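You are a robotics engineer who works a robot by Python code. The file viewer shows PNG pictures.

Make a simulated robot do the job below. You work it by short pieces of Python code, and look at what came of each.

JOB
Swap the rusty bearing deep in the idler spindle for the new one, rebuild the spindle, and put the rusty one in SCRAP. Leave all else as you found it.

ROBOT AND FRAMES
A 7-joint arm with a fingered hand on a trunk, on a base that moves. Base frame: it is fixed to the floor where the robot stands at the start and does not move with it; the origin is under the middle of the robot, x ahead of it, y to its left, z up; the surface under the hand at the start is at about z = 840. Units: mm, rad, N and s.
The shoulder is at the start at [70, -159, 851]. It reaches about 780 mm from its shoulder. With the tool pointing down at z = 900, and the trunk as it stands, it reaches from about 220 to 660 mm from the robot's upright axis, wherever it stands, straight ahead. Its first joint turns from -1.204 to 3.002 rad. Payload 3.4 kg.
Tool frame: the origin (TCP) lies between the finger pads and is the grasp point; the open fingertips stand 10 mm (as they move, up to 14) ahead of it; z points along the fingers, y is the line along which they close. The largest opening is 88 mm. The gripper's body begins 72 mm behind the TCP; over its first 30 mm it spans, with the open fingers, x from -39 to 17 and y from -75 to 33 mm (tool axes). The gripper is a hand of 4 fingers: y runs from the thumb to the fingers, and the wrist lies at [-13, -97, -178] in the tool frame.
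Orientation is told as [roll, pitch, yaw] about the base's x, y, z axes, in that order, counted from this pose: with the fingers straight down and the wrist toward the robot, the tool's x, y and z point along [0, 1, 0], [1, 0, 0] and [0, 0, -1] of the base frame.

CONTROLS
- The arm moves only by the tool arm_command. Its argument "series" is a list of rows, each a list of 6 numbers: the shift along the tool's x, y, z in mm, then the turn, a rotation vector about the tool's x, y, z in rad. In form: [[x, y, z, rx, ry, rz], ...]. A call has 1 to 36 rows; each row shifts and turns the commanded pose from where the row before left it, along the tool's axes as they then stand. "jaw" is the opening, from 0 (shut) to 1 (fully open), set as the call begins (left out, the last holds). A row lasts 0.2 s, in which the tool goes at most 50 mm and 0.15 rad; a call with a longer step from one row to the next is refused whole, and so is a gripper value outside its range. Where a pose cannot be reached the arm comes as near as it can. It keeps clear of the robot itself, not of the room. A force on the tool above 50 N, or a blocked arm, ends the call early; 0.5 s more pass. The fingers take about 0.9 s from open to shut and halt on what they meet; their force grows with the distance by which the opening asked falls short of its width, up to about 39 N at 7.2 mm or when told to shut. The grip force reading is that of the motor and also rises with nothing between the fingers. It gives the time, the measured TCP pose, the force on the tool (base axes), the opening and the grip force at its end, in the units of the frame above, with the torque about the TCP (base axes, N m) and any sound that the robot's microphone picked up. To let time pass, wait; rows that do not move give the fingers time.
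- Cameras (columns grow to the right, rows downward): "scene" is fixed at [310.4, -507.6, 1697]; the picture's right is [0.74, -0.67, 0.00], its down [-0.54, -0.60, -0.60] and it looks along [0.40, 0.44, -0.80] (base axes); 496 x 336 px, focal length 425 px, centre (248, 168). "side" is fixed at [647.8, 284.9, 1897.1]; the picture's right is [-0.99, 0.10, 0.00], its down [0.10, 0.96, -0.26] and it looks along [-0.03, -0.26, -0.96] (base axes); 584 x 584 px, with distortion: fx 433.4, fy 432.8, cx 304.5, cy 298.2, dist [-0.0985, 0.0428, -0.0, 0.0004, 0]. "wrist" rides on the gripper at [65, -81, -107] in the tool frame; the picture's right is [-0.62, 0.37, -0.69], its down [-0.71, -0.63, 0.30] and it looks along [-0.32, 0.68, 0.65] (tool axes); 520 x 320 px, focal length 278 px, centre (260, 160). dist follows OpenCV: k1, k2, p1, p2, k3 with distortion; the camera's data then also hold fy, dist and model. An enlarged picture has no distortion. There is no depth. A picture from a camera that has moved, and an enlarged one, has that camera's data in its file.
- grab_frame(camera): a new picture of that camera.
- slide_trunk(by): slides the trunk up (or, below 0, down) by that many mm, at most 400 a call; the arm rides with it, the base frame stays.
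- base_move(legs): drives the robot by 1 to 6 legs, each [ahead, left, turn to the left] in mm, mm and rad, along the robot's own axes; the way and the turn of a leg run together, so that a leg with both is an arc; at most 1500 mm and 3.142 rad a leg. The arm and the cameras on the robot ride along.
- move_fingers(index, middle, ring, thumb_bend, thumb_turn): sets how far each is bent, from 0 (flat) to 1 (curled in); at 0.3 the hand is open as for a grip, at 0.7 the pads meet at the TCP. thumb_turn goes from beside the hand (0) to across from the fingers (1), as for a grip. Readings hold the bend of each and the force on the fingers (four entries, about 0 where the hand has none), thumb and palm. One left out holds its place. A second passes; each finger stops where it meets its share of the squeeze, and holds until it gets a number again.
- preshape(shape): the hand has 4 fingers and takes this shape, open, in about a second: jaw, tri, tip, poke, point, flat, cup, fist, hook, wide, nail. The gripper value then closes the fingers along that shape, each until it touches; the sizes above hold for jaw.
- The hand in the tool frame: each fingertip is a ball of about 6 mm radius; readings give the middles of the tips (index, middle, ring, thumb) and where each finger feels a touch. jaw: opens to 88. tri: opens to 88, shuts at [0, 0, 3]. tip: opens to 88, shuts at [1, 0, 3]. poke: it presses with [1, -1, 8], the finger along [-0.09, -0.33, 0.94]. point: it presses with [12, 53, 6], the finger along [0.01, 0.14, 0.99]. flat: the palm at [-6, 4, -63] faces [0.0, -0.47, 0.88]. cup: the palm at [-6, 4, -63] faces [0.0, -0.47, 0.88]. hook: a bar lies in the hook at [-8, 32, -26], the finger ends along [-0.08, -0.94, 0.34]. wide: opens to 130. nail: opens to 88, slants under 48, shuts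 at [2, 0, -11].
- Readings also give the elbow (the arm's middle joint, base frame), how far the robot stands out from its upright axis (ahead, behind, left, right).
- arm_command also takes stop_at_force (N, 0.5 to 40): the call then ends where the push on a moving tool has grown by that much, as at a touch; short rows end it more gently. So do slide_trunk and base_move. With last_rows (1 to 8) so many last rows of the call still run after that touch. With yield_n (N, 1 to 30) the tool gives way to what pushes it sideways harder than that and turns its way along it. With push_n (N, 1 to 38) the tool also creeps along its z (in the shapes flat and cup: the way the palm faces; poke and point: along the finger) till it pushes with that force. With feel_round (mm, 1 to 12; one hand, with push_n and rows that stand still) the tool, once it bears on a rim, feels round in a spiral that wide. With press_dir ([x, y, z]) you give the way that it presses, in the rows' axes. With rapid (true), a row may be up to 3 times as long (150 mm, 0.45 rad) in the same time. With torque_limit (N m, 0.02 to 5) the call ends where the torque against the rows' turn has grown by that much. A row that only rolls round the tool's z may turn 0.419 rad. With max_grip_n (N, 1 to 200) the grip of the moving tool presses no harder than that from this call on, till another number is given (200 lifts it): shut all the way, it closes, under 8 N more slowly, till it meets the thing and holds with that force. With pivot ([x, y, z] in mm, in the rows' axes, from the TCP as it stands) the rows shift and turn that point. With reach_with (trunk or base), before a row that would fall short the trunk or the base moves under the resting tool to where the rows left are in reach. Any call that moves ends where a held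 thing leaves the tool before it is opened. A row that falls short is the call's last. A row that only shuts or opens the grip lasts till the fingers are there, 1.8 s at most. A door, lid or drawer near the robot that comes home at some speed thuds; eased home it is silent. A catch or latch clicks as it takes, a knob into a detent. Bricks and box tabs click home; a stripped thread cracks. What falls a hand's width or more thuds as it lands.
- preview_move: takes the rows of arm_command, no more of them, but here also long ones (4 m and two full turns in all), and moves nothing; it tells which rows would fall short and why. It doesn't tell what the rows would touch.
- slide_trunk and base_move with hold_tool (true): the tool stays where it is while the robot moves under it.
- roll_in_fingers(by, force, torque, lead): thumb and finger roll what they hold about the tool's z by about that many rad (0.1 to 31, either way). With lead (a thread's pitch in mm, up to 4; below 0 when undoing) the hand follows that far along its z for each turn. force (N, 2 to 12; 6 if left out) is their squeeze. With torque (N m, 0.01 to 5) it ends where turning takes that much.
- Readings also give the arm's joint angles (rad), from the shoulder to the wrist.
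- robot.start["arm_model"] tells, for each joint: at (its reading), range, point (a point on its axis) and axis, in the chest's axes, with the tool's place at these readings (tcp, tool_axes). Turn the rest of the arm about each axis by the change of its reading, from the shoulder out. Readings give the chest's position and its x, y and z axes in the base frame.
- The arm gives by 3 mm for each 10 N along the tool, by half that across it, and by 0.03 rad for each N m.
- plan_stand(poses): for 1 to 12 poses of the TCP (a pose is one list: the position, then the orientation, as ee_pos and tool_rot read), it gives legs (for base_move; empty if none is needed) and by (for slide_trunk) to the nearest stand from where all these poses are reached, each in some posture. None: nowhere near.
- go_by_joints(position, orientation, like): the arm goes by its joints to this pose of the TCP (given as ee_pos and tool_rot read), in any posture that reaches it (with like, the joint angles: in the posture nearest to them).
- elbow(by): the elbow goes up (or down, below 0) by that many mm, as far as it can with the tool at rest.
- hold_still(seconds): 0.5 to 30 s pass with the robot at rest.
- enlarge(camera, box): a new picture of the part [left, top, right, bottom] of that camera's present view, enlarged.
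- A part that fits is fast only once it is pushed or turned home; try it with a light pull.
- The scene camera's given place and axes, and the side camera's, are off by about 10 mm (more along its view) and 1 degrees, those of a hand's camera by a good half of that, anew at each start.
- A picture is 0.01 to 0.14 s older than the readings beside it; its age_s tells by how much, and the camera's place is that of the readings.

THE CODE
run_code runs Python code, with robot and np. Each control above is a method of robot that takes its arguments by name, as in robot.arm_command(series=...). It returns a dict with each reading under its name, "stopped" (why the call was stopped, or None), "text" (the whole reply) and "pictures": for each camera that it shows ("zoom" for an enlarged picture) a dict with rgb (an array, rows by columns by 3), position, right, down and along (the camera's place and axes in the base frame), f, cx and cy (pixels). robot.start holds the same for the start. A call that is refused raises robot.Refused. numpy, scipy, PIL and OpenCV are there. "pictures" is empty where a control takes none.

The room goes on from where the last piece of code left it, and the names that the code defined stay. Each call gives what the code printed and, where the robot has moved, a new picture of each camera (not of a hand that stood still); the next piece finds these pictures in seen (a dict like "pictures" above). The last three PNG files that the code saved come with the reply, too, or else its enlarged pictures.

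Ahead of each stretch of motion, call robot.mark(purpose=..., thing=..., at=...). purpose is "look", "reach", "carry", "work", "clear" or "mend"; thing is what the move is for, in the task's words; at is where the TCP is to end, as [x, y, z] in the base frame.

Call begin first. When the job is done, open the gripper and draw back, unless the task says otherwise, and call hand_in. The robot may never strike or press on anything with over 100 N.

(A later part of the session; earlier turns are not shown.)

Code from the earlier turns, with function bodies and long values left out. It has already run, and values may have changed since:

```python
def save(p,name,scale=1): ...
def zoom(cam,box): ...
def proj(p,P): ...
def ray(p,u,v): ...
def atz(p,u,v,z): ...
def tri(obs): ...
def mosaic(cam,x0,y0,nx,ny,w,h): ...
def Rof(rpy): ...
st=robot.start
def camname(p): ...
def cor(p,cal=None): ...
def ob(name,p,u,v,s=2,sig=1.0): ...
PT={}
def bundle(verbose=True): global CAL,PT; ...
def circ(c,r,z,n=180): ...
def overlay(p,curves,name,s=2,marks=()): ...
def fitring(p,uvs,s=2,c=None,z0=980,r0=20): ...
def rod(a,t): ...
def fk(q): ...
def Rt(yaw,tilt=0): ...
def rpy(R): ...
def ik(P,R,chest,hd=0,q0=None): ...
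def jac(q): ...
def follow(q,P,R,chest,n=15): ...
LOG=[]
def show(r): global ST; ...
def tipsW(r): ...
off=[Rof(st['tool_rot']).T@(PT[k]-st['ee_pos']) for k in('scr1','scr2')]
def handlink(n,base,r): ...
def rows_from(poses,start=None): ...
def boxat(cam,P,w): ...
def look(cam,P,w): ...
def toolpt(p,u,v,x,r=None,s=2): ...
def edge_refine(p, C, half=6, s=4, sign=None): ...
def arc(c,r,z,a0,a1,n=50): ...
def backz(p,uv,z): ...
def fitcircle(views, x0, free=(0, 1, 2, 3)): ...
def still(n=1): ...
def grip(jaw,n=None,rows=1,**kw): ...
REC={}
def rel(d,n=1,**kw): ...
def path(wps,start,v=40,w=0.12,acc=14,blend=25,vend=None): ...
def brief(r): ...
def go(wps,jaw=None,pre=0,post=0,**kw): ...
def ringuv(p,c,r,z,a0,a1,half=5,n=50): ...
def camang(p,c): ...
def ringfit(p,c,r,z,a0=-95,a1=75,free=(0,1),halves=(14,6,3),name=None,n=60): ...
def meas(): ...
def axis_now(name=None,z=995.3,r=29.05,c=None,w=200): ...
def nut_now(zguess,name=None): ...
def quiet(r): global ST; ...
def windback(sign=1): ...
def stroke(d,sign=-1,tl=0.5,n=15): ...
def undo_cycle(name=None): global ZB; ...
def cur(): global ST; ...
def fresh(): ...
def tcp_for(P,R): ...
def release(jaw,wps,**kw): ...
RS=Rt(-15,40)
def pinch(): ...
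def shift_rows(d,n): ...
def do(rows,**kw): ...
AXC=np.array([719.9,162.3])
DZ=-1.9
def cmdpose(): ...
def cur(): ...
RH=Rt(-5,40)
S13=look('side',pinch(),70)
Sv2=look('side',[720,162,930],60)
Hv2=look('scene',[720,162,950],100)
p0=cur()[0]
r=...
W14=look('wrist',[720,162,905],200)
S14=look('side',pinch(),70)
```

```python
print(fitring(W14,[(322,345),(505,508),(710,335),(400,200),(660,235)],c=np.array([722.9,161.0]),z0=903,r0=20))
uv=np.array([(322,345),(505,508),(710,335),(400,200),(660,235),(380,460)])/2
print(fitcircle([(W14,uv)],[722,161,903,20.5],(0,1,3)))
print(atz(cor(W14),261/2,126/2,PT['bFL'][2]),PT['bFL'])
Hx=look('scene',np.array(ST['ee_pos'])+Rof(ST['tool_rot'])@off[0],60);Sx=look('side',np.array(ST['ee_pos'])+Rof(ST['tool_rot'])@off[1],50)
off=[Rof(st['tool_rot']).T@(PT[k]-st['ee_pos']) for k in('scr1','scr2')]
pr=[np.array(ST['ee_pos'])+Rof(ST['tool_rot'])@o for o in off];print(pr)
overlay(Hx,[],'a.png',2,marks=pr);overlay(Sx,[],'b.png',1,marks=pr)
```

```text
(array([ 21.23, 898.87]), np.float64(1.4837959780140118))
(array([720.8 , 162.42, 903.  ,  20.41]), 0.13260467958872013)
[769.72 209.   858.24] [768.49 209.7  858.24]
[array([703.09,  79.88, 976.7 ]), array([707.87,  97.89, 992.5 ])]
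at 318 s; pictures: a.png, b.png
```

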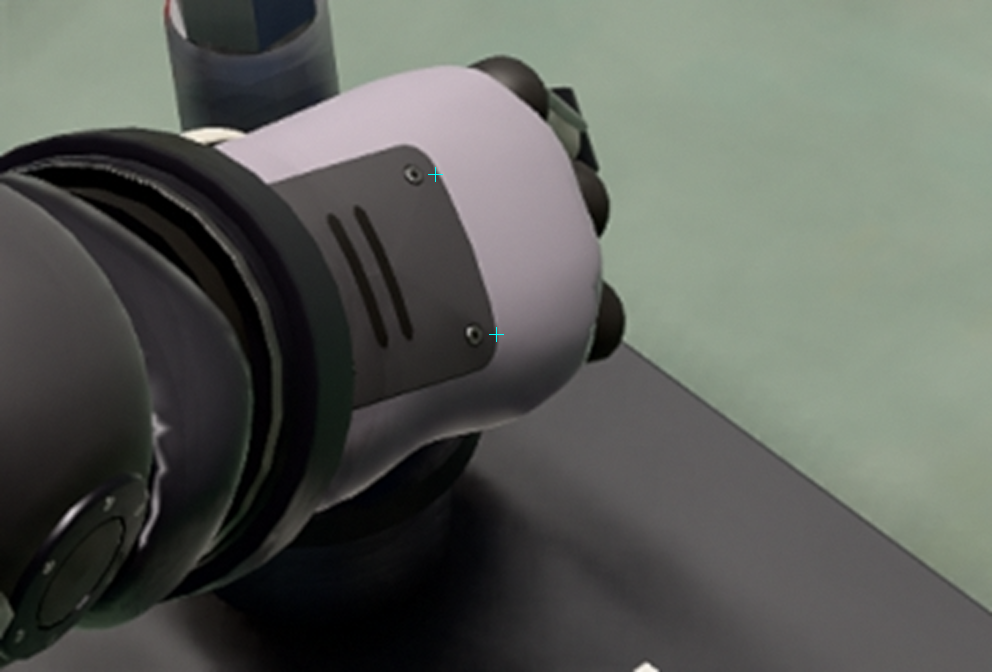

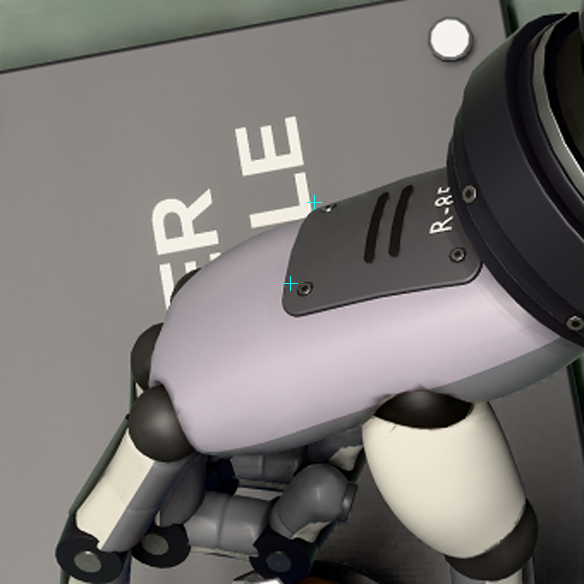

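```python
X,e=tri([(cor(Hx),413/2,174/2),(cor(Sx),305,289)]);print(X,e,X-pr[1])
X,e=tri([(cor(Hx),474/2,334/2),(cor(Sx),329,208)]);print(X,e,X-pr[0])
print(ringfit(W14,[720.8,162.4],20.4,903,a0=-130,a1=10,halves=(3,2),free=(0,1,3)))
print(ringfit(Sv2,AXC,20.4,904.8,a0=-100,a1=100,halves=(3,2),free=(0,1,3)))
print(fitring(Hv2,[(454,462),(569,455),(512,502),(475,492),(555,487)],c=AXC,z0=904,r0=15),fitring(Hv2,[(434,465),(592,455),(514,518),(460,503),(570,500)],c=AXC,z0=904,r0=20))
```

```text
[705.24  99.53 993.01] [0.04851164778892737, 0.04851164778912399] [-2.63  1.64  0.51]
[700.38  81.49 977.34] [0.042505811374086044, 0.04250581137372023] [-2.7   1.61  0.64]
(array([721.89, 162.1 , 903.  ,  21.27]), 0.019987177118631294)
(array([720.02, 162.65, 904.8 ,  20.94]), 0.029495955275644192)
(array([ 15.08, 904.91]), np.float64(0.6448487710081334)) (array([ 20.65, 904.54]), np.float64(1.1079395280082167))
at 318 s; pictures: none, as the robot has not moved
```

```python
d=np.array([-0.3,0.8,-16.5])
r=do([r_ for f in(.3,.35,.25,.1) for r_ in shift_rows(d*f,1)],jaw=60/88)
print(pinch())
r=grip(0,20)
REC['bearing_shaft']=LOG[-1];REC['bearing_shaft_cmd']=cur()
Wr=look('wrist',pinch(),200);save(Wr,'a.png',2);Sr=look('side',pinch(),70);save(Sr,'b.png',1.5)
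```

```text
t 319.3 stop: None | pos [720.4, 157.5, 900.4] rot [0.697, 0.003, -0.255] F [0.2, 0.3, -0.5] M [0.0, 0.02, 0.02] open 62.4 grip 0.1
   q [2.271, 1.264, 0.628, 1.696, -1.121, -0.394, 0.602] tips [0.5, 34.1, 4.5] [-0.7, -37.2, 3.2] ff [0.0, 0.0, 0.0, 0.0, 0.0, 0.1] ['stops so far: 1, the hardest at 58 N']
[720.89 159.4  898.52]
t 321.4 stop: None | pos [720.4, 157.4, 900.2] rot [0.696, 0.004, -0.259] F [-0.3, -0.9, -0.5] M [-0.04, 0.04, 0.02] open 37.6 grip 19.9
   tips [[1.3, 26.4, 3.1], [-6.5, -3.1, -45.9], [-20.9, -6.5, -51.9], [-0.5, -27.4, 2.8]] ff [19.2, 0.0, 0.0, 0.0, 19.4, 0.2] ['mean force: [0.05, -0.18, -0.03]', 'touch: [[1.4, 22.8, 2.6], -, -, [0.7, -23.1, 3.3]]', "joints allow a turn about the tool's z of: [2.443, 0.0]", 'stops so far: 1, the hardest at 58 N']
at 321 s; pictures: scene, wrist, side, a.png, b.png
```

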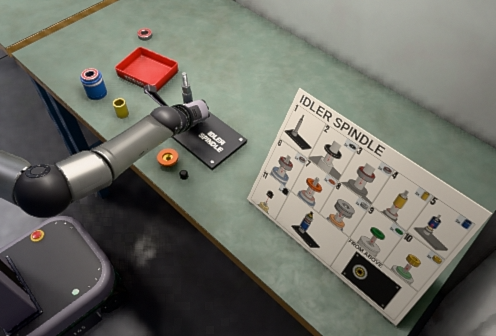

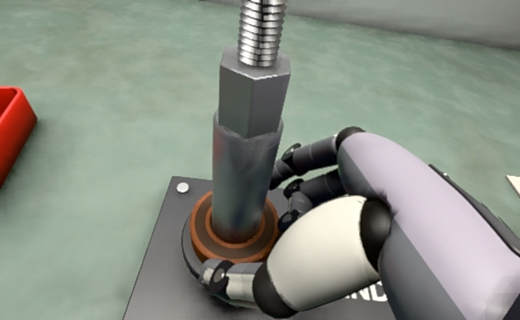

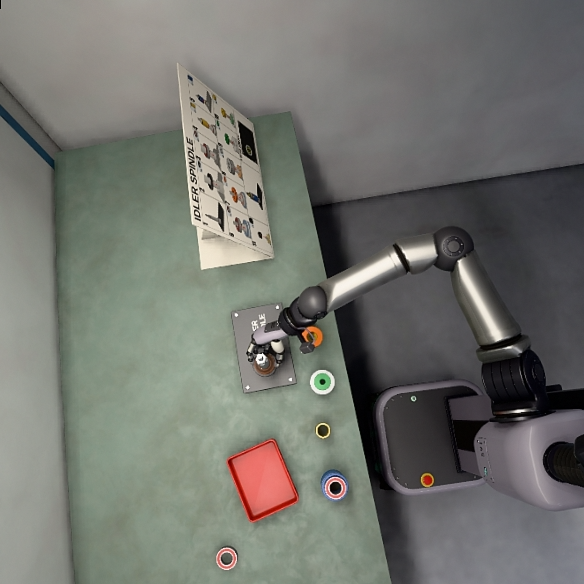

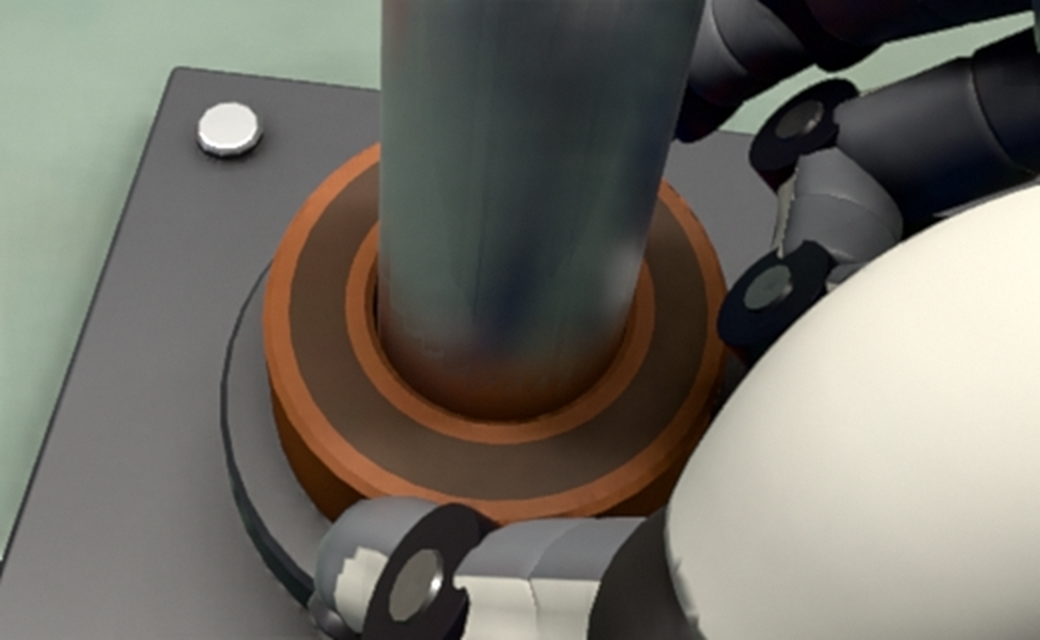

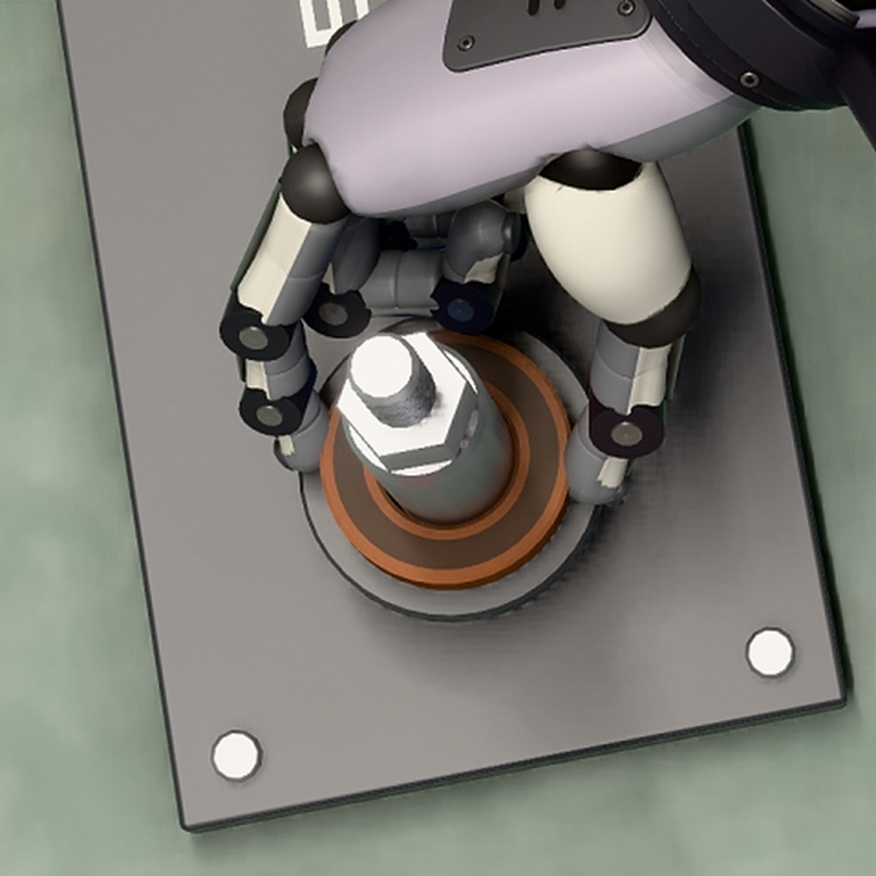

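```python
robot.mark(purpose='carry',thing='rusty bearing to SCRAP',at=[751,434,856])
r=do(shift_rows([0,0,6],2)+shift_rows([0.3,0.8,84],17),stop_at_force=14)
save(look('scene',[720,162,930],100),'c.png',2)
if not r['stopped'] and r['opening']>30:
    p0=cur()[0];RT=Rt(5,40)
    P=tcp_for([751.5,433,853],RT)
    r=go([([p0[0],p0[1],1068],RS),([735,300,1062],Rt(-5,40)),(P+[0,-10,130],RT),(P+[0,0,22],RT)],v=42,acc=12,blend=22,vend=5)
    save(look('wrist',pinch(),260),'a.png',2);save(look('side',pinch(),98),'b.png',1.5)
```

```text
t 325.6 stop: None | pos [719.6, 159.9, 989.6] rot [0.7, 0.003, -0.256] F [-0.3, 0.4, -1.1] M [-0.01, 0.02, -0.01] open 37.4 grip 19.8
   q [2.428, 1.276, 0.723, 1.688, -1.164, -0.634, 0.707] tips [1.8, 25.4, 2.9] [-0.5, -27.4, 2.8] ff [19.0, 0.1, 0.0, 0.0, 19.1, 0.0] ['touch: [[2.3, 22.3, 2.9], -, -, [0.3, -24.5, 3.3]]', 'stops so far: 1, the hardest at 58 N']
t 329.4 stop: None | pos [749.9, 431.2, 876.0] rot [0.698, -0.004, 0.088] F [-0.7, -0.1, -1.2] M [0.0, 0.0, 0.02] open 37.3 grip 20.0
   q [1.986, 0.55, 0.775, 1.588, -1.093, -0.119, 0.862] tips [1.6, 26.0, 2.5] [1.0, -27.7, 3.6] ff [18.9, 0.0, 0.0, 0.0, 18.9, 0.0] ['touch: [[2.8, 23.5, 2.7], -, -, [1.0, -22.9, 3.1]]', 'stops so far: 1, the hardest at 58 N']
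at 329 s; pictures: scene, wrist, side, c.png, a.png, b.png
```

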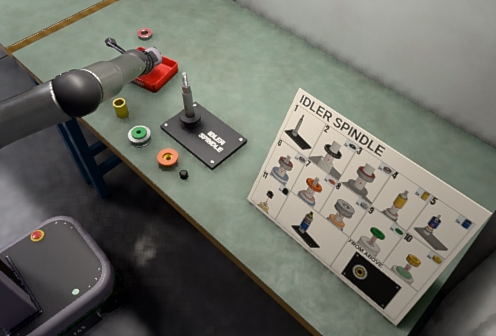

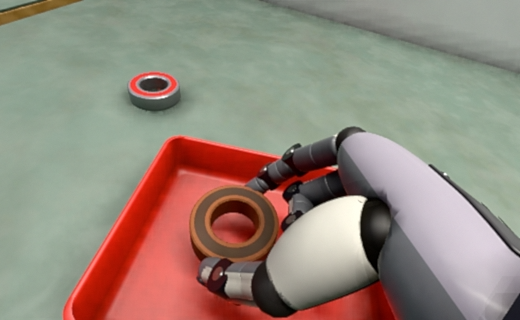

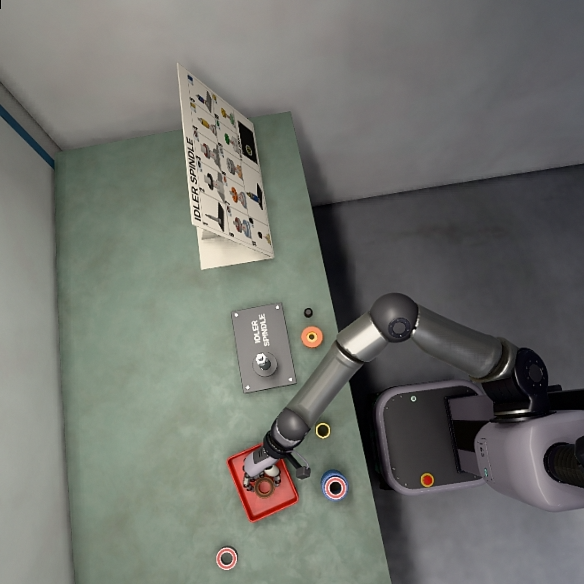

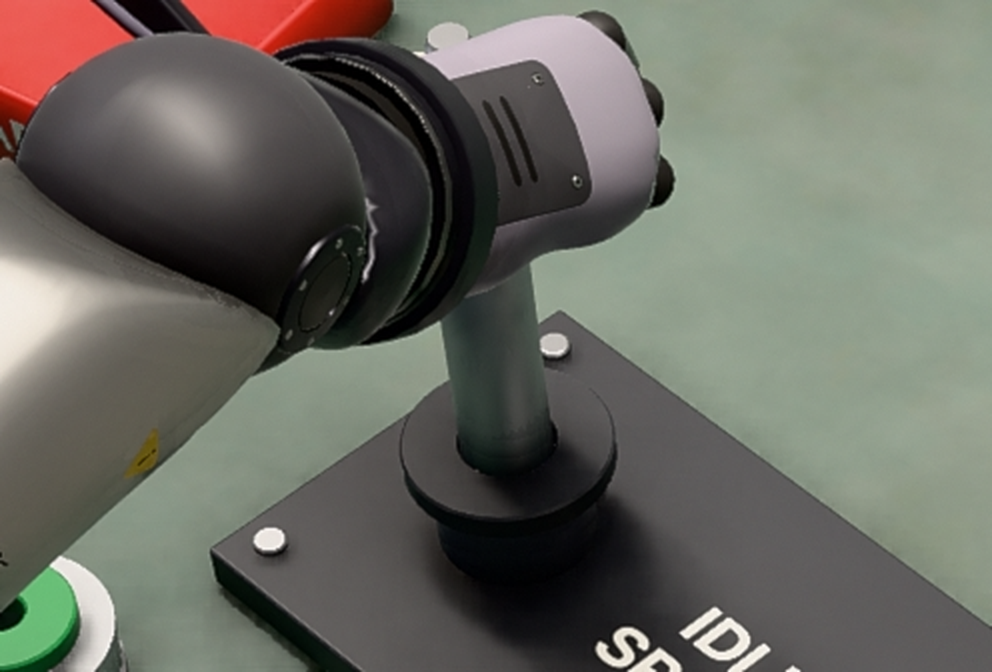

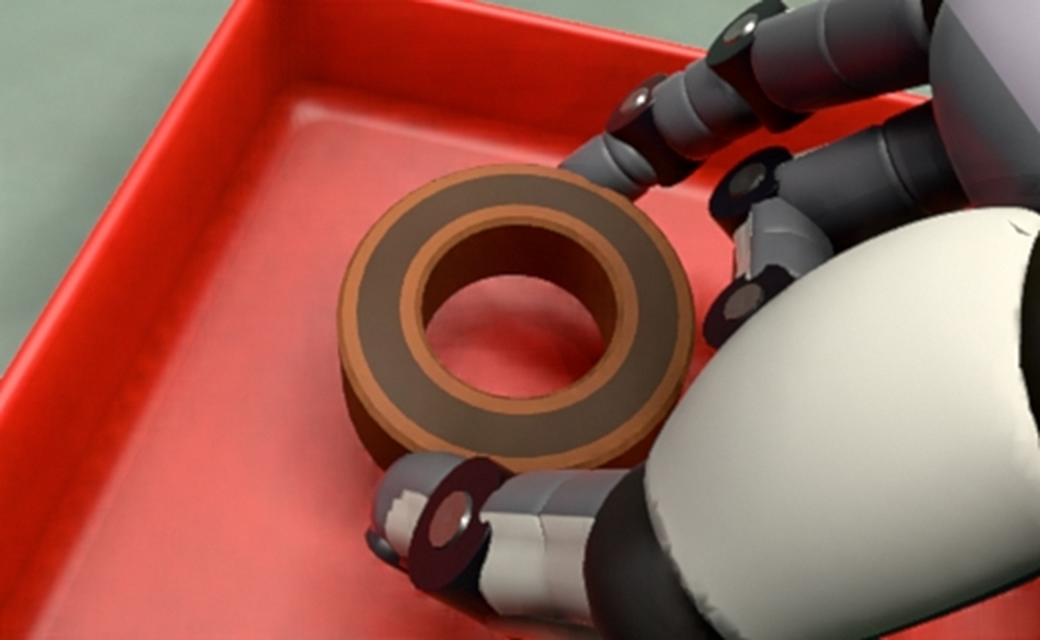

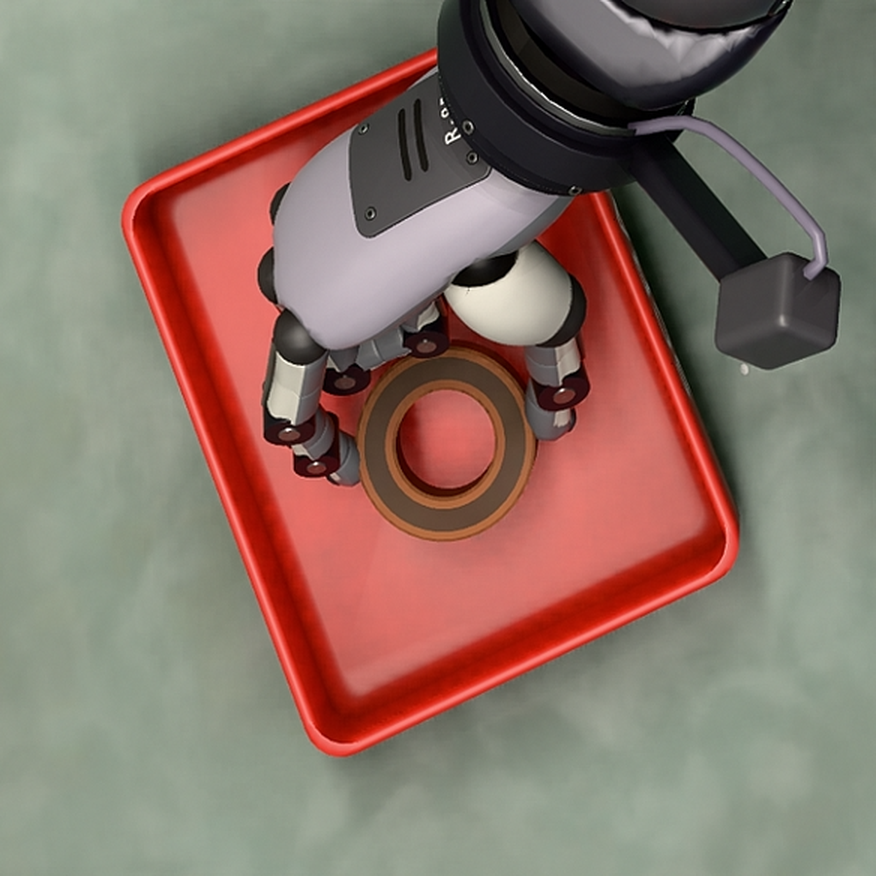

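```python
r=do(shift_rows([0,0,-12],3)+shift_rows([0,0,-16],8),stop_at_force=3.5);print(pinch())
Snb=look('side',PT['newb'],50);xb,e=ringfit(Snb,PT['newb'][:2],20.9,857.5,a0=-180,a1=180,free=(0,1,3),halves=(4,3));print(xb,e)
robot.mark(purpose='reach',thing='new bearing',at=tcp_for([xb[0]+2,xb[1]-1.5,851],RS).tolist())
p0=cur()[0];RB=Rt(-12,40)
P=tcp_for([xb[0]+2,xb[1]-1.5,872],RB)
r=go([(p0+[0,0,75],RT),(P+[-10,-15,70],RB),(P,RB)],jaw=57/88,pre=4,v=40,blend=35,vend=5)
W15=look('wrist',[xb[0],xb[1],858],200);save(W15,'a.png',2)
S15=look('side',pinch(),70);overlay(S15,[circ(xb[:2],23.2,pinch()[2]+1)],'b.png',1.5,marks=list(tipsW(ST)));print(pinch())
save(look('scene',[752,425,860],83),'c.png',1.5)
```

```text
t 332.1 stop: stopped in row 11: the force on the tool changed by as much as was asked; the commanded pose now lies on the row's line, as far along as the tool got | pos [750.6, 430.6, 854.4] rot [0.7, -0.002, 0.089] F [-0.4, -0.4, 1.1] M [0.02, 0.01, 0.0] open 36.9 grip 19.7
   q [1.944, 0.534, 0.756, 1.571, -1.094, -0.073, 0.848] tips [2.0, 26.0, 3.4] [1.1, -26.9, 3.6] ff [20.0, 0.0, 0.1, 0.0, 20.0, 0.0] ['touch: [[2.2, 23.7, 3.8], -, -, [1.9, -22.9, 3.1]]', 'stops so far: 1, the hardest at 58 N']
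[750.43 432.56 852.53]
[850.03 580.36 857.5   20.96] 0.008592461665513085
t 336.3 stop: None | pos [850.3, 578.0, 873.8] rot [0.699, -0.001, -0.209] F [0.2, -0.7, -0.3] M [-0.01, 0.0, 0.0] open 59.3 grip 0.1
   q [1.836, -0.19, 0.555, 0.819, -0.925, -0.218, 1.381] tips [-0.2, 34.9, 3.7] [-0.5, -34.5, 1.7] ff [0.1, 0.0, 0.0, 0.1, 0.0, 0.0] ['stops so far: 1, the hardest at 58 N']
[850.71 579.92 871.93]
at 336 s; pictures: scene, wrist, side, a.png, b.png, c.png
```

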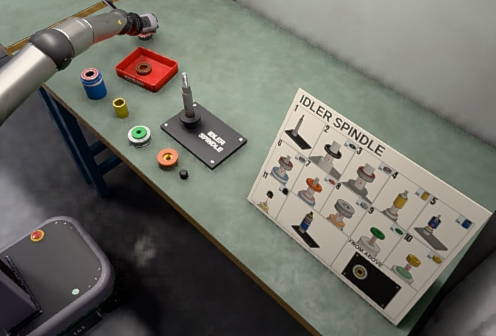

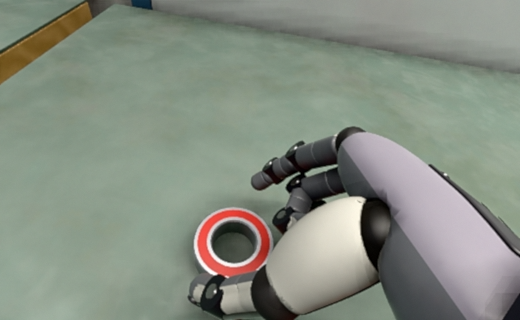

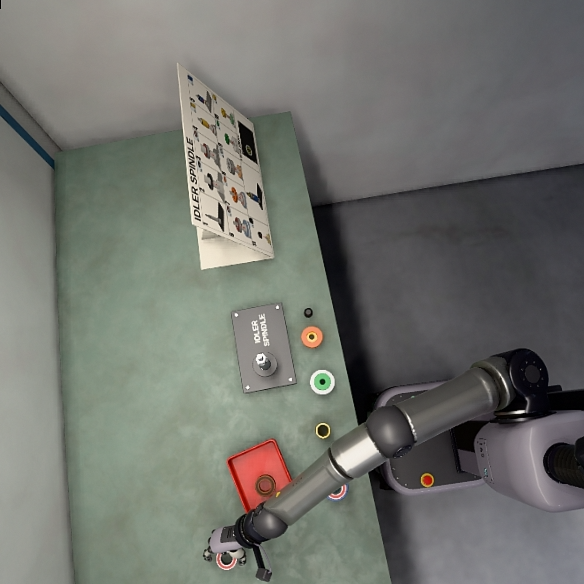

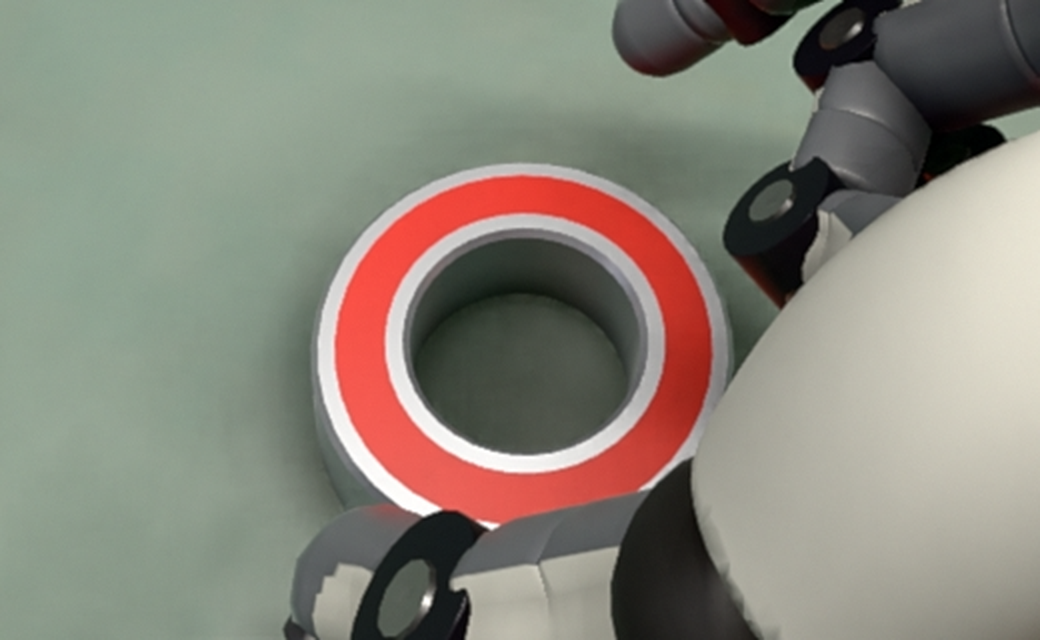

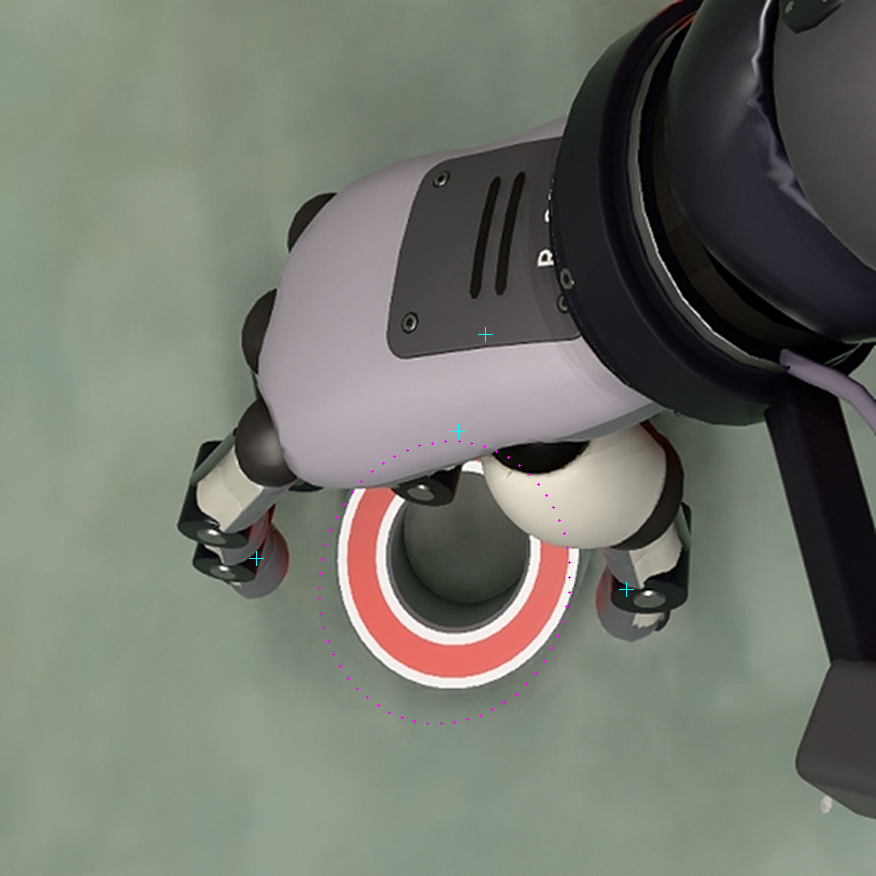

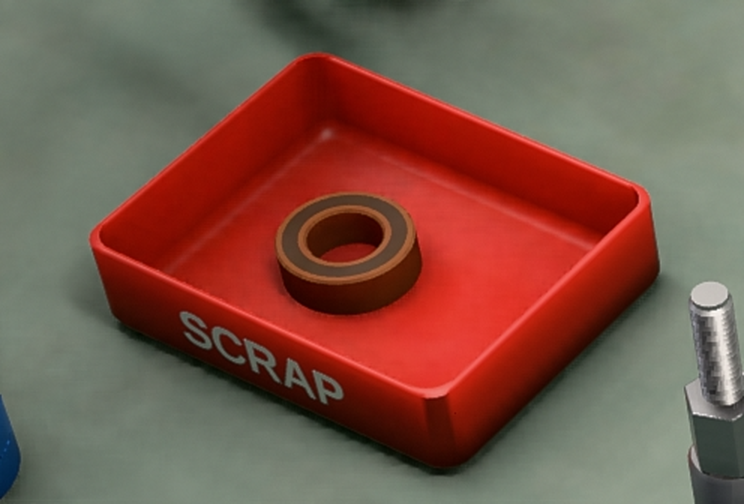

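```python
def seal_edges(p,c,z,r,a0,a1,h): return ringuv(p,c,r,z,camang(p,c)+a0,camang(p,c)+a1,h,80)
c0=atz(cor(W15),524/2,342/2,856);print(c0)
x,e=ringfit(W15,c0[:2],20.95,856,a0=-310,a1=-30,free=(0,1,2),halves=(3,2,2),name='a.png');print(x,e,pinch())
print(ringfit(W15,x[:2],15.3,x[2],a0=-180,a1=180,free=(0,1,3),halves=(3,2)))
```

```text
[848.72 579.36 856.  ]
[849.73 579.25 855.79  20.95] 0.006995239869215908 [850.71 579.92 871.93]
(array([849.75, 579.24, 855.79,  15.62]), 0.012403839968749608)
at 336 s; pictures: a.png
```

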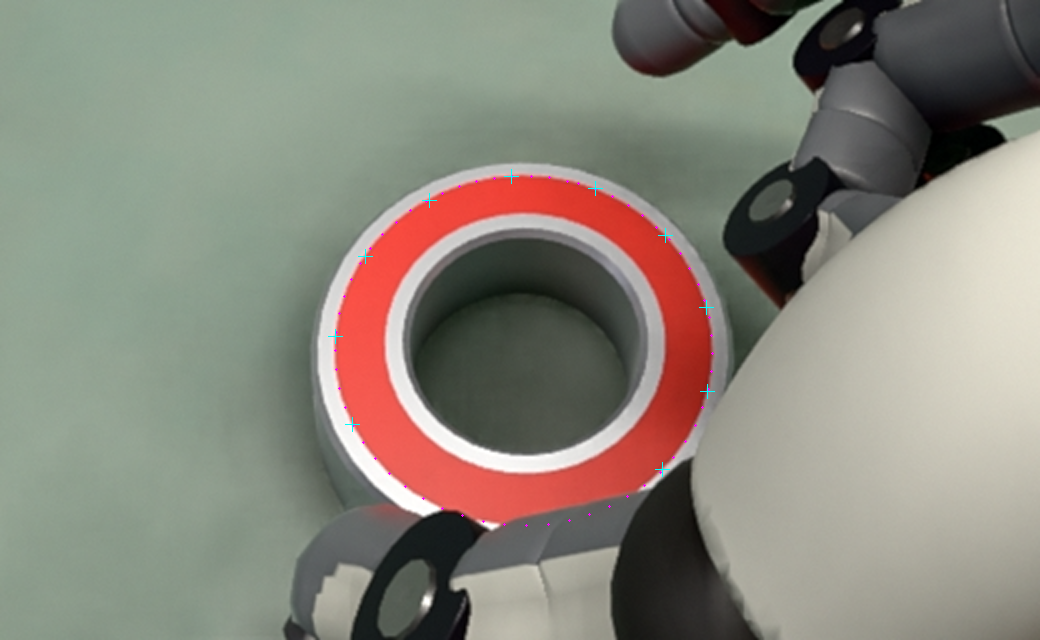

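```python
d=np.array([-0.6,-0.4,-20.2])
r=do([r_ for f in(.25,.35,.25,.15) for r_ in shift_rows(d*f,1)],jaw=57/88);print(pinch())
r=grip(0,20)
Wn=look('wrist',pinch(),200);x,e=ringfit(Wn,pinch()[:2],20.95,855.8,a0=-310,a1=-40,free=(0,1,2),halves=(8,3,2),name='a.png');print(x,e,pinch())
```

```text
t 337.5 stop: None | pos [851.3, 577.4, 854.2] rot [0.699, -0.001, -0.211] F [0.8, 0.5, -0.1] M [-0.02, 0.0, 0.01] open 59.3 grip 0.1
   q [1.794, -0.209, 0.52, 0.792, -0.923, -0.188, 1.393] tips [-0.2, 34.9, 3.7] [-0.5, -34.5, 1.7] ff [0.1, 0.0, 0.1, 0.1, 0.0, 0.1] ['stops so far: 1, the hardest at 58 N']
[851.71 579.32 852.33]
t 339.2 stop: None | pos [851.4, 576.8, 853.4] rot [0.699, 0.001, -0.209] F [0.8, -0.1, -0.3] M [-0.02, 0.02, 0.02] open 38.1 grip 20.2
   tips [[1.2, 25.9, 4.3], [-6.7, -2.2, -45.0], [-20.8, -6.1, -51.4], [-0.1, -26.9, 3.2]] ff [19.3, 0.0, 0.0, 0.0, 19.3, 0.1] ['mean force: [0.03, -0.01, -0.03]', 'touch: [[2.1, 23.2, 4.1], -, -, [0.0, -23.3, 2.7]]', "joints allow a turn about the tool's z of: [0.524, -0.349]", 'stops so far: 1, the hardest at 58 N']
[849.17 579.71 857.93  20.95] 0.052084445413125735 [851.81 578.72 851.53]
at 339 s; pictures: scene, wrist, side, a.png
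```

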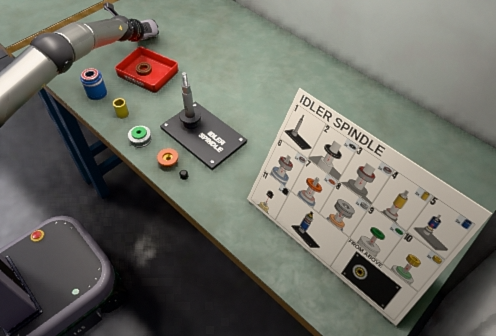

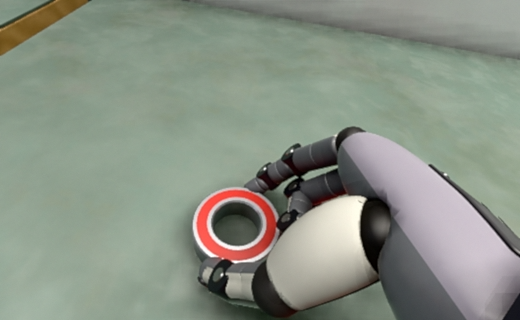

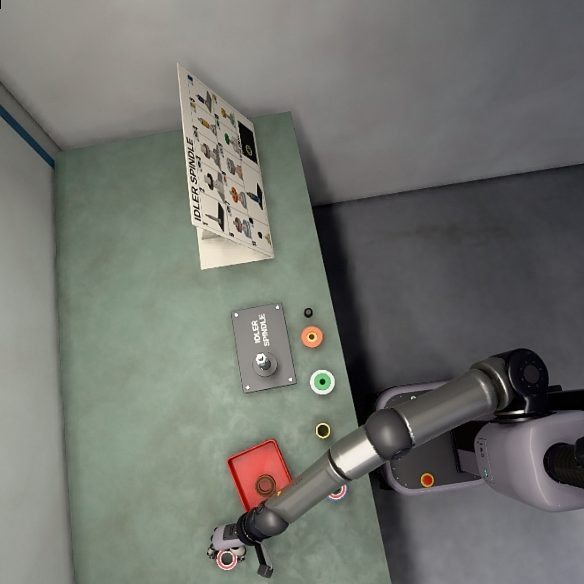

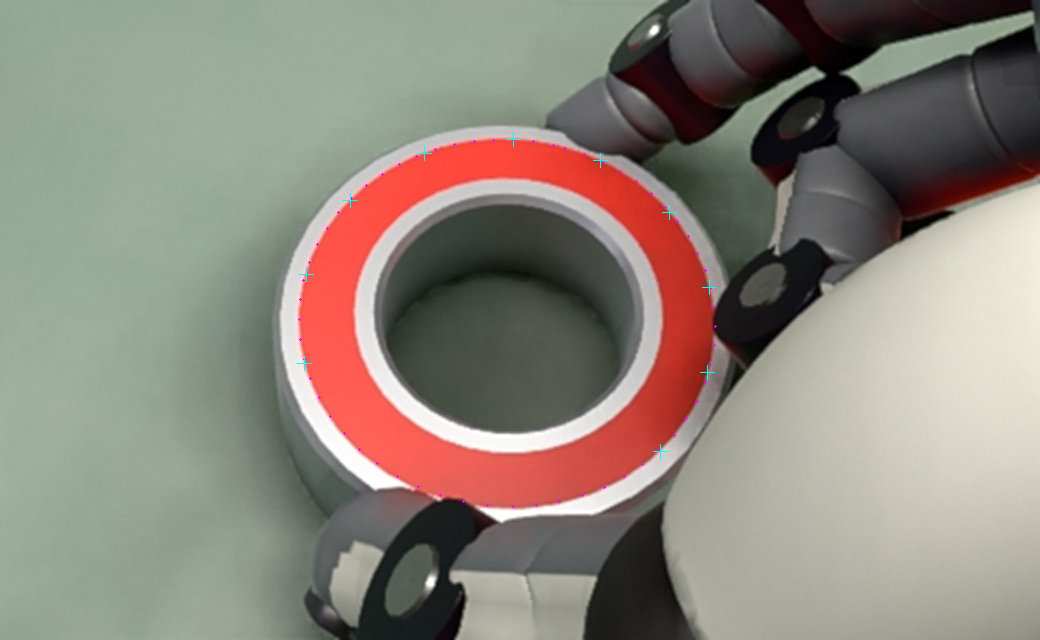

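```python
robot.mark(purpose='carry',thing='new bearing onto the shaft',at=[720.5,158.5,901])
p0=cur()[0]
P=tcp_for([720.8,160.8,1012],RS)
r=go([(p0+[-3,-3,70],RB),([770,330,1065],None),(P+[0,2,66],RS),(P,RS)],v=45,acc=12,blend=28,vend=5)
def side_centre(r,ztop,name=None,a0=-180,a1=180,halves=(10,4,3),free=(0,1),c=None):
    S=look('side',[*(AXC if c is None else c),ztop],60);x,e=ringfit(S,AXC if c is None else c,r,ztop,a0=a0,a1=a1,free=free,halves=halves,name=name,n=90);return x,e
zt=pinch()[2]+6
print(side_centre(20.95,zt,'b.png',halves=(5,3,2)),pinch())
save(look('wrist',pinch(),200),'a.png',2)
```

```text
t 343.4 stop: None | pos [718.3, 158.5, 1013.5] rot [0.701, -0.002, -0.263] F [-1.1, 0.3, -1.0] M [-0.04, 0.01, -0.02] open 36.6 grip 19.8
   q [2.644, 1.19, 0.49, 1.676, -1.007, -0.606, 0.646] tips [1.2, 25.9, 4.3] [2.0, -26.3, 2.5] ff [19.9, 0.0, 0.0, 0.0, 20.0, 0.0] ['touch: [[2.0, 24.1, 3.4], -, -, [1.7, -23.5, 3.2]]', 'stops so far: 1, the hardest at 58 N']
(array([ 719.19,  161.67, 1017.63,   20.95]), 0.10782426688660784) [ 718.82  160.4  1011.63]
at 343 s; pictures: scene, wrist, side, b.png, a.png
```

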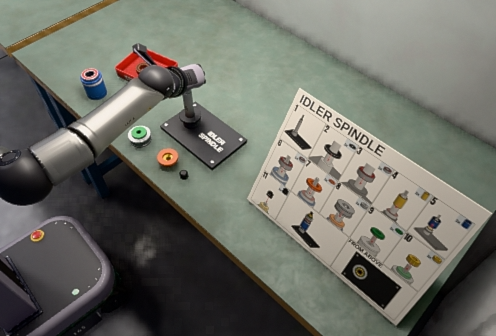

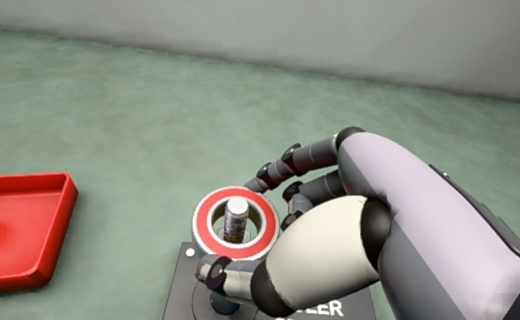

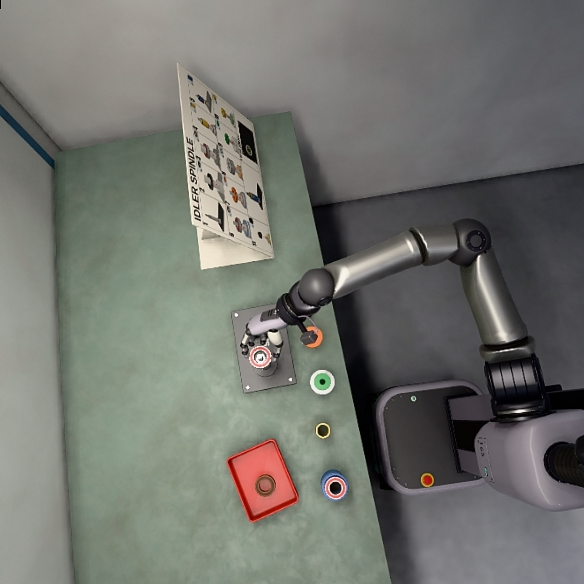

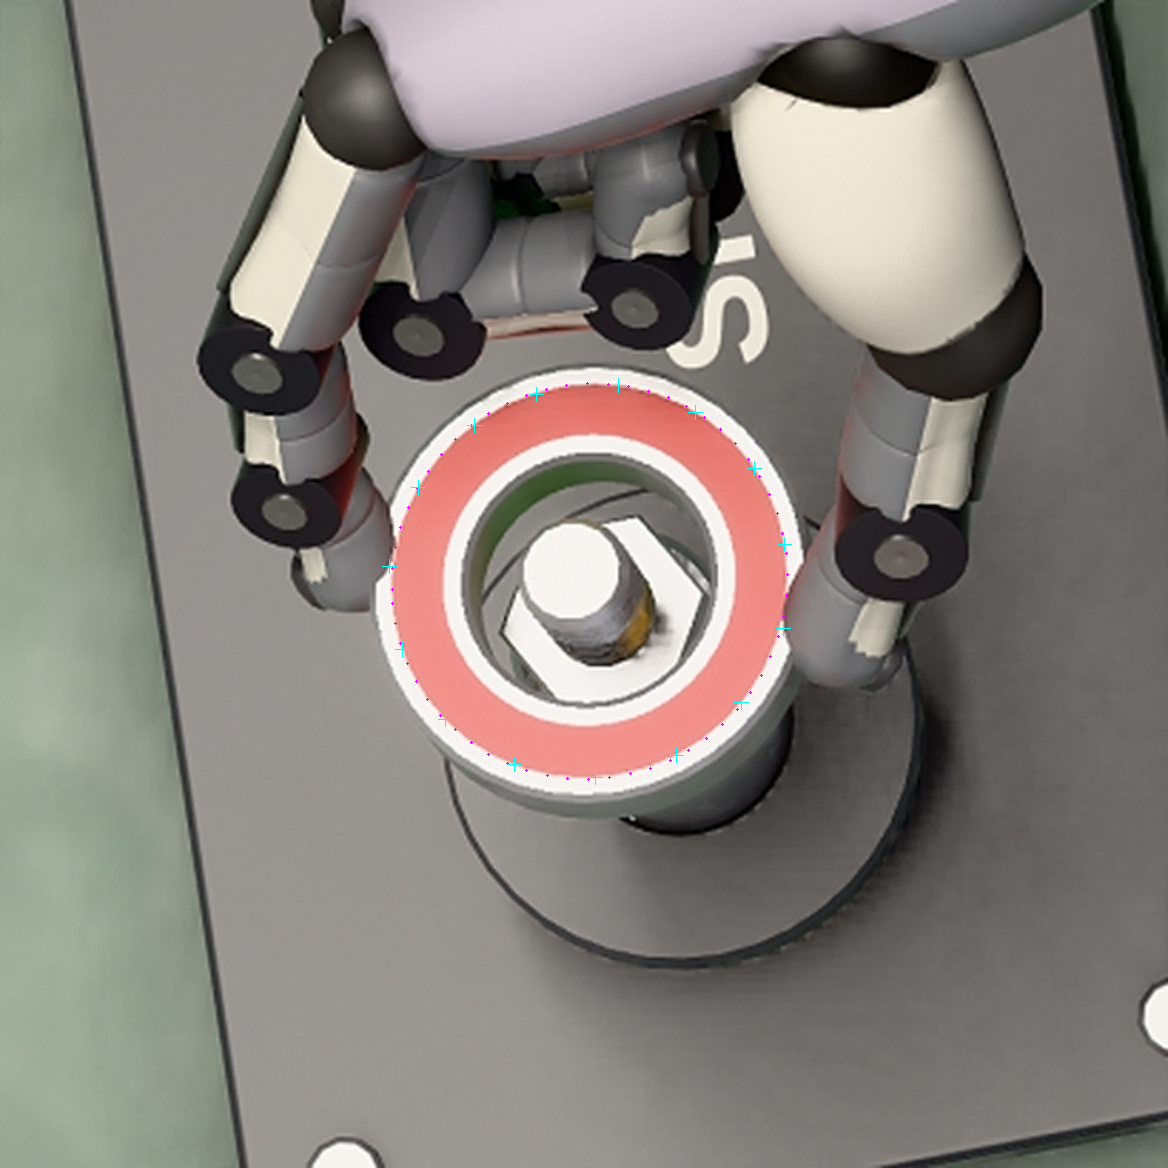

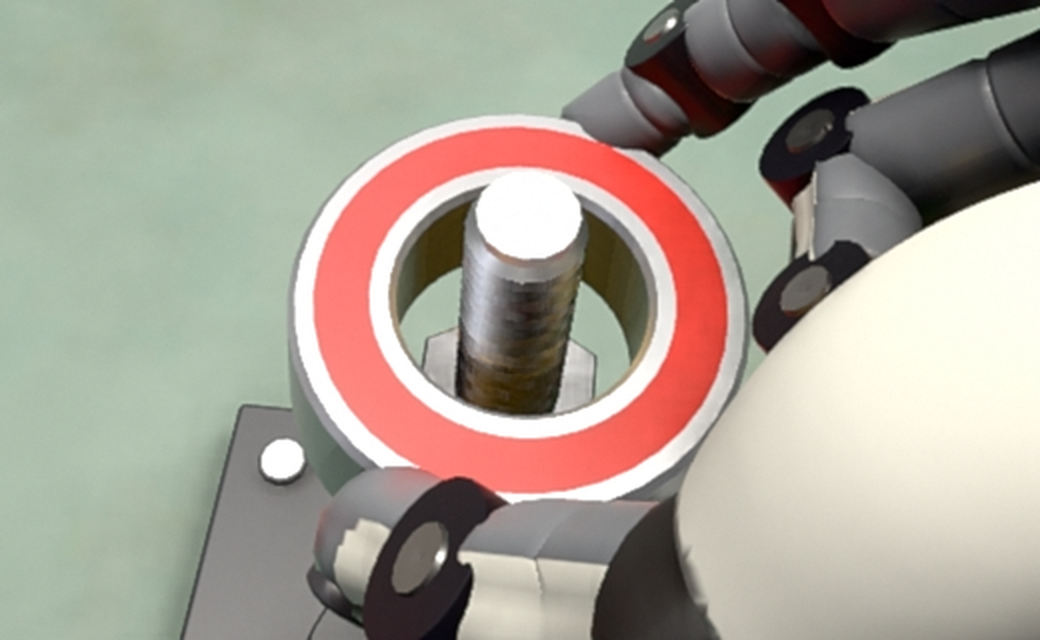

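```python
r=do(shift_rows([0.9,0.4,-5],1)+shift_rows([0,-0.6,-100],20)+shift_rows([0,0,-14],7),stop_at_force=7)
zt=pinch()[2]+6
print(side_centre(20.95,zt,'b.png',a0=-100,a1=100,halves=(5,3,2)),pinch())
save(look('wrist',pinch(),200),'a.png',2)
```

```text
t 349.8 stop: stopped in row 28: the force on the tool changed by as much as was asked; the commanded pose now lies on the row's line, as far along as the tool got | pos [721.5, 158.8, 900.4] rot [0.701, -0.004, -0.263] F [-0.5, 0.9, 1.6] M [0.01, -0.01, -0.01] open 36.5 grip 19.6
   q [2.367, 1.216, 0.478, 1.702, -0.997, -0.33, 0.524] tips [1.2, 25.9, 4.3] [2.0, -25.9, 1.8] ff [20.1, 0.0, 0.1, 0.0, 19.8, 0.1] ['touch: [[1.8, 23.8, 4.1], -, -, [2.0, -22.7, 1.6]]', 'stops so far: 1, the hardest at 58 N']
(array([719.79, 162.24, 904.53,  20.95]), 0.05572895636393227) [722.02 160.7  898.53]
at 350 s; pictures: scene, wrist, side, b.png, a.png
```

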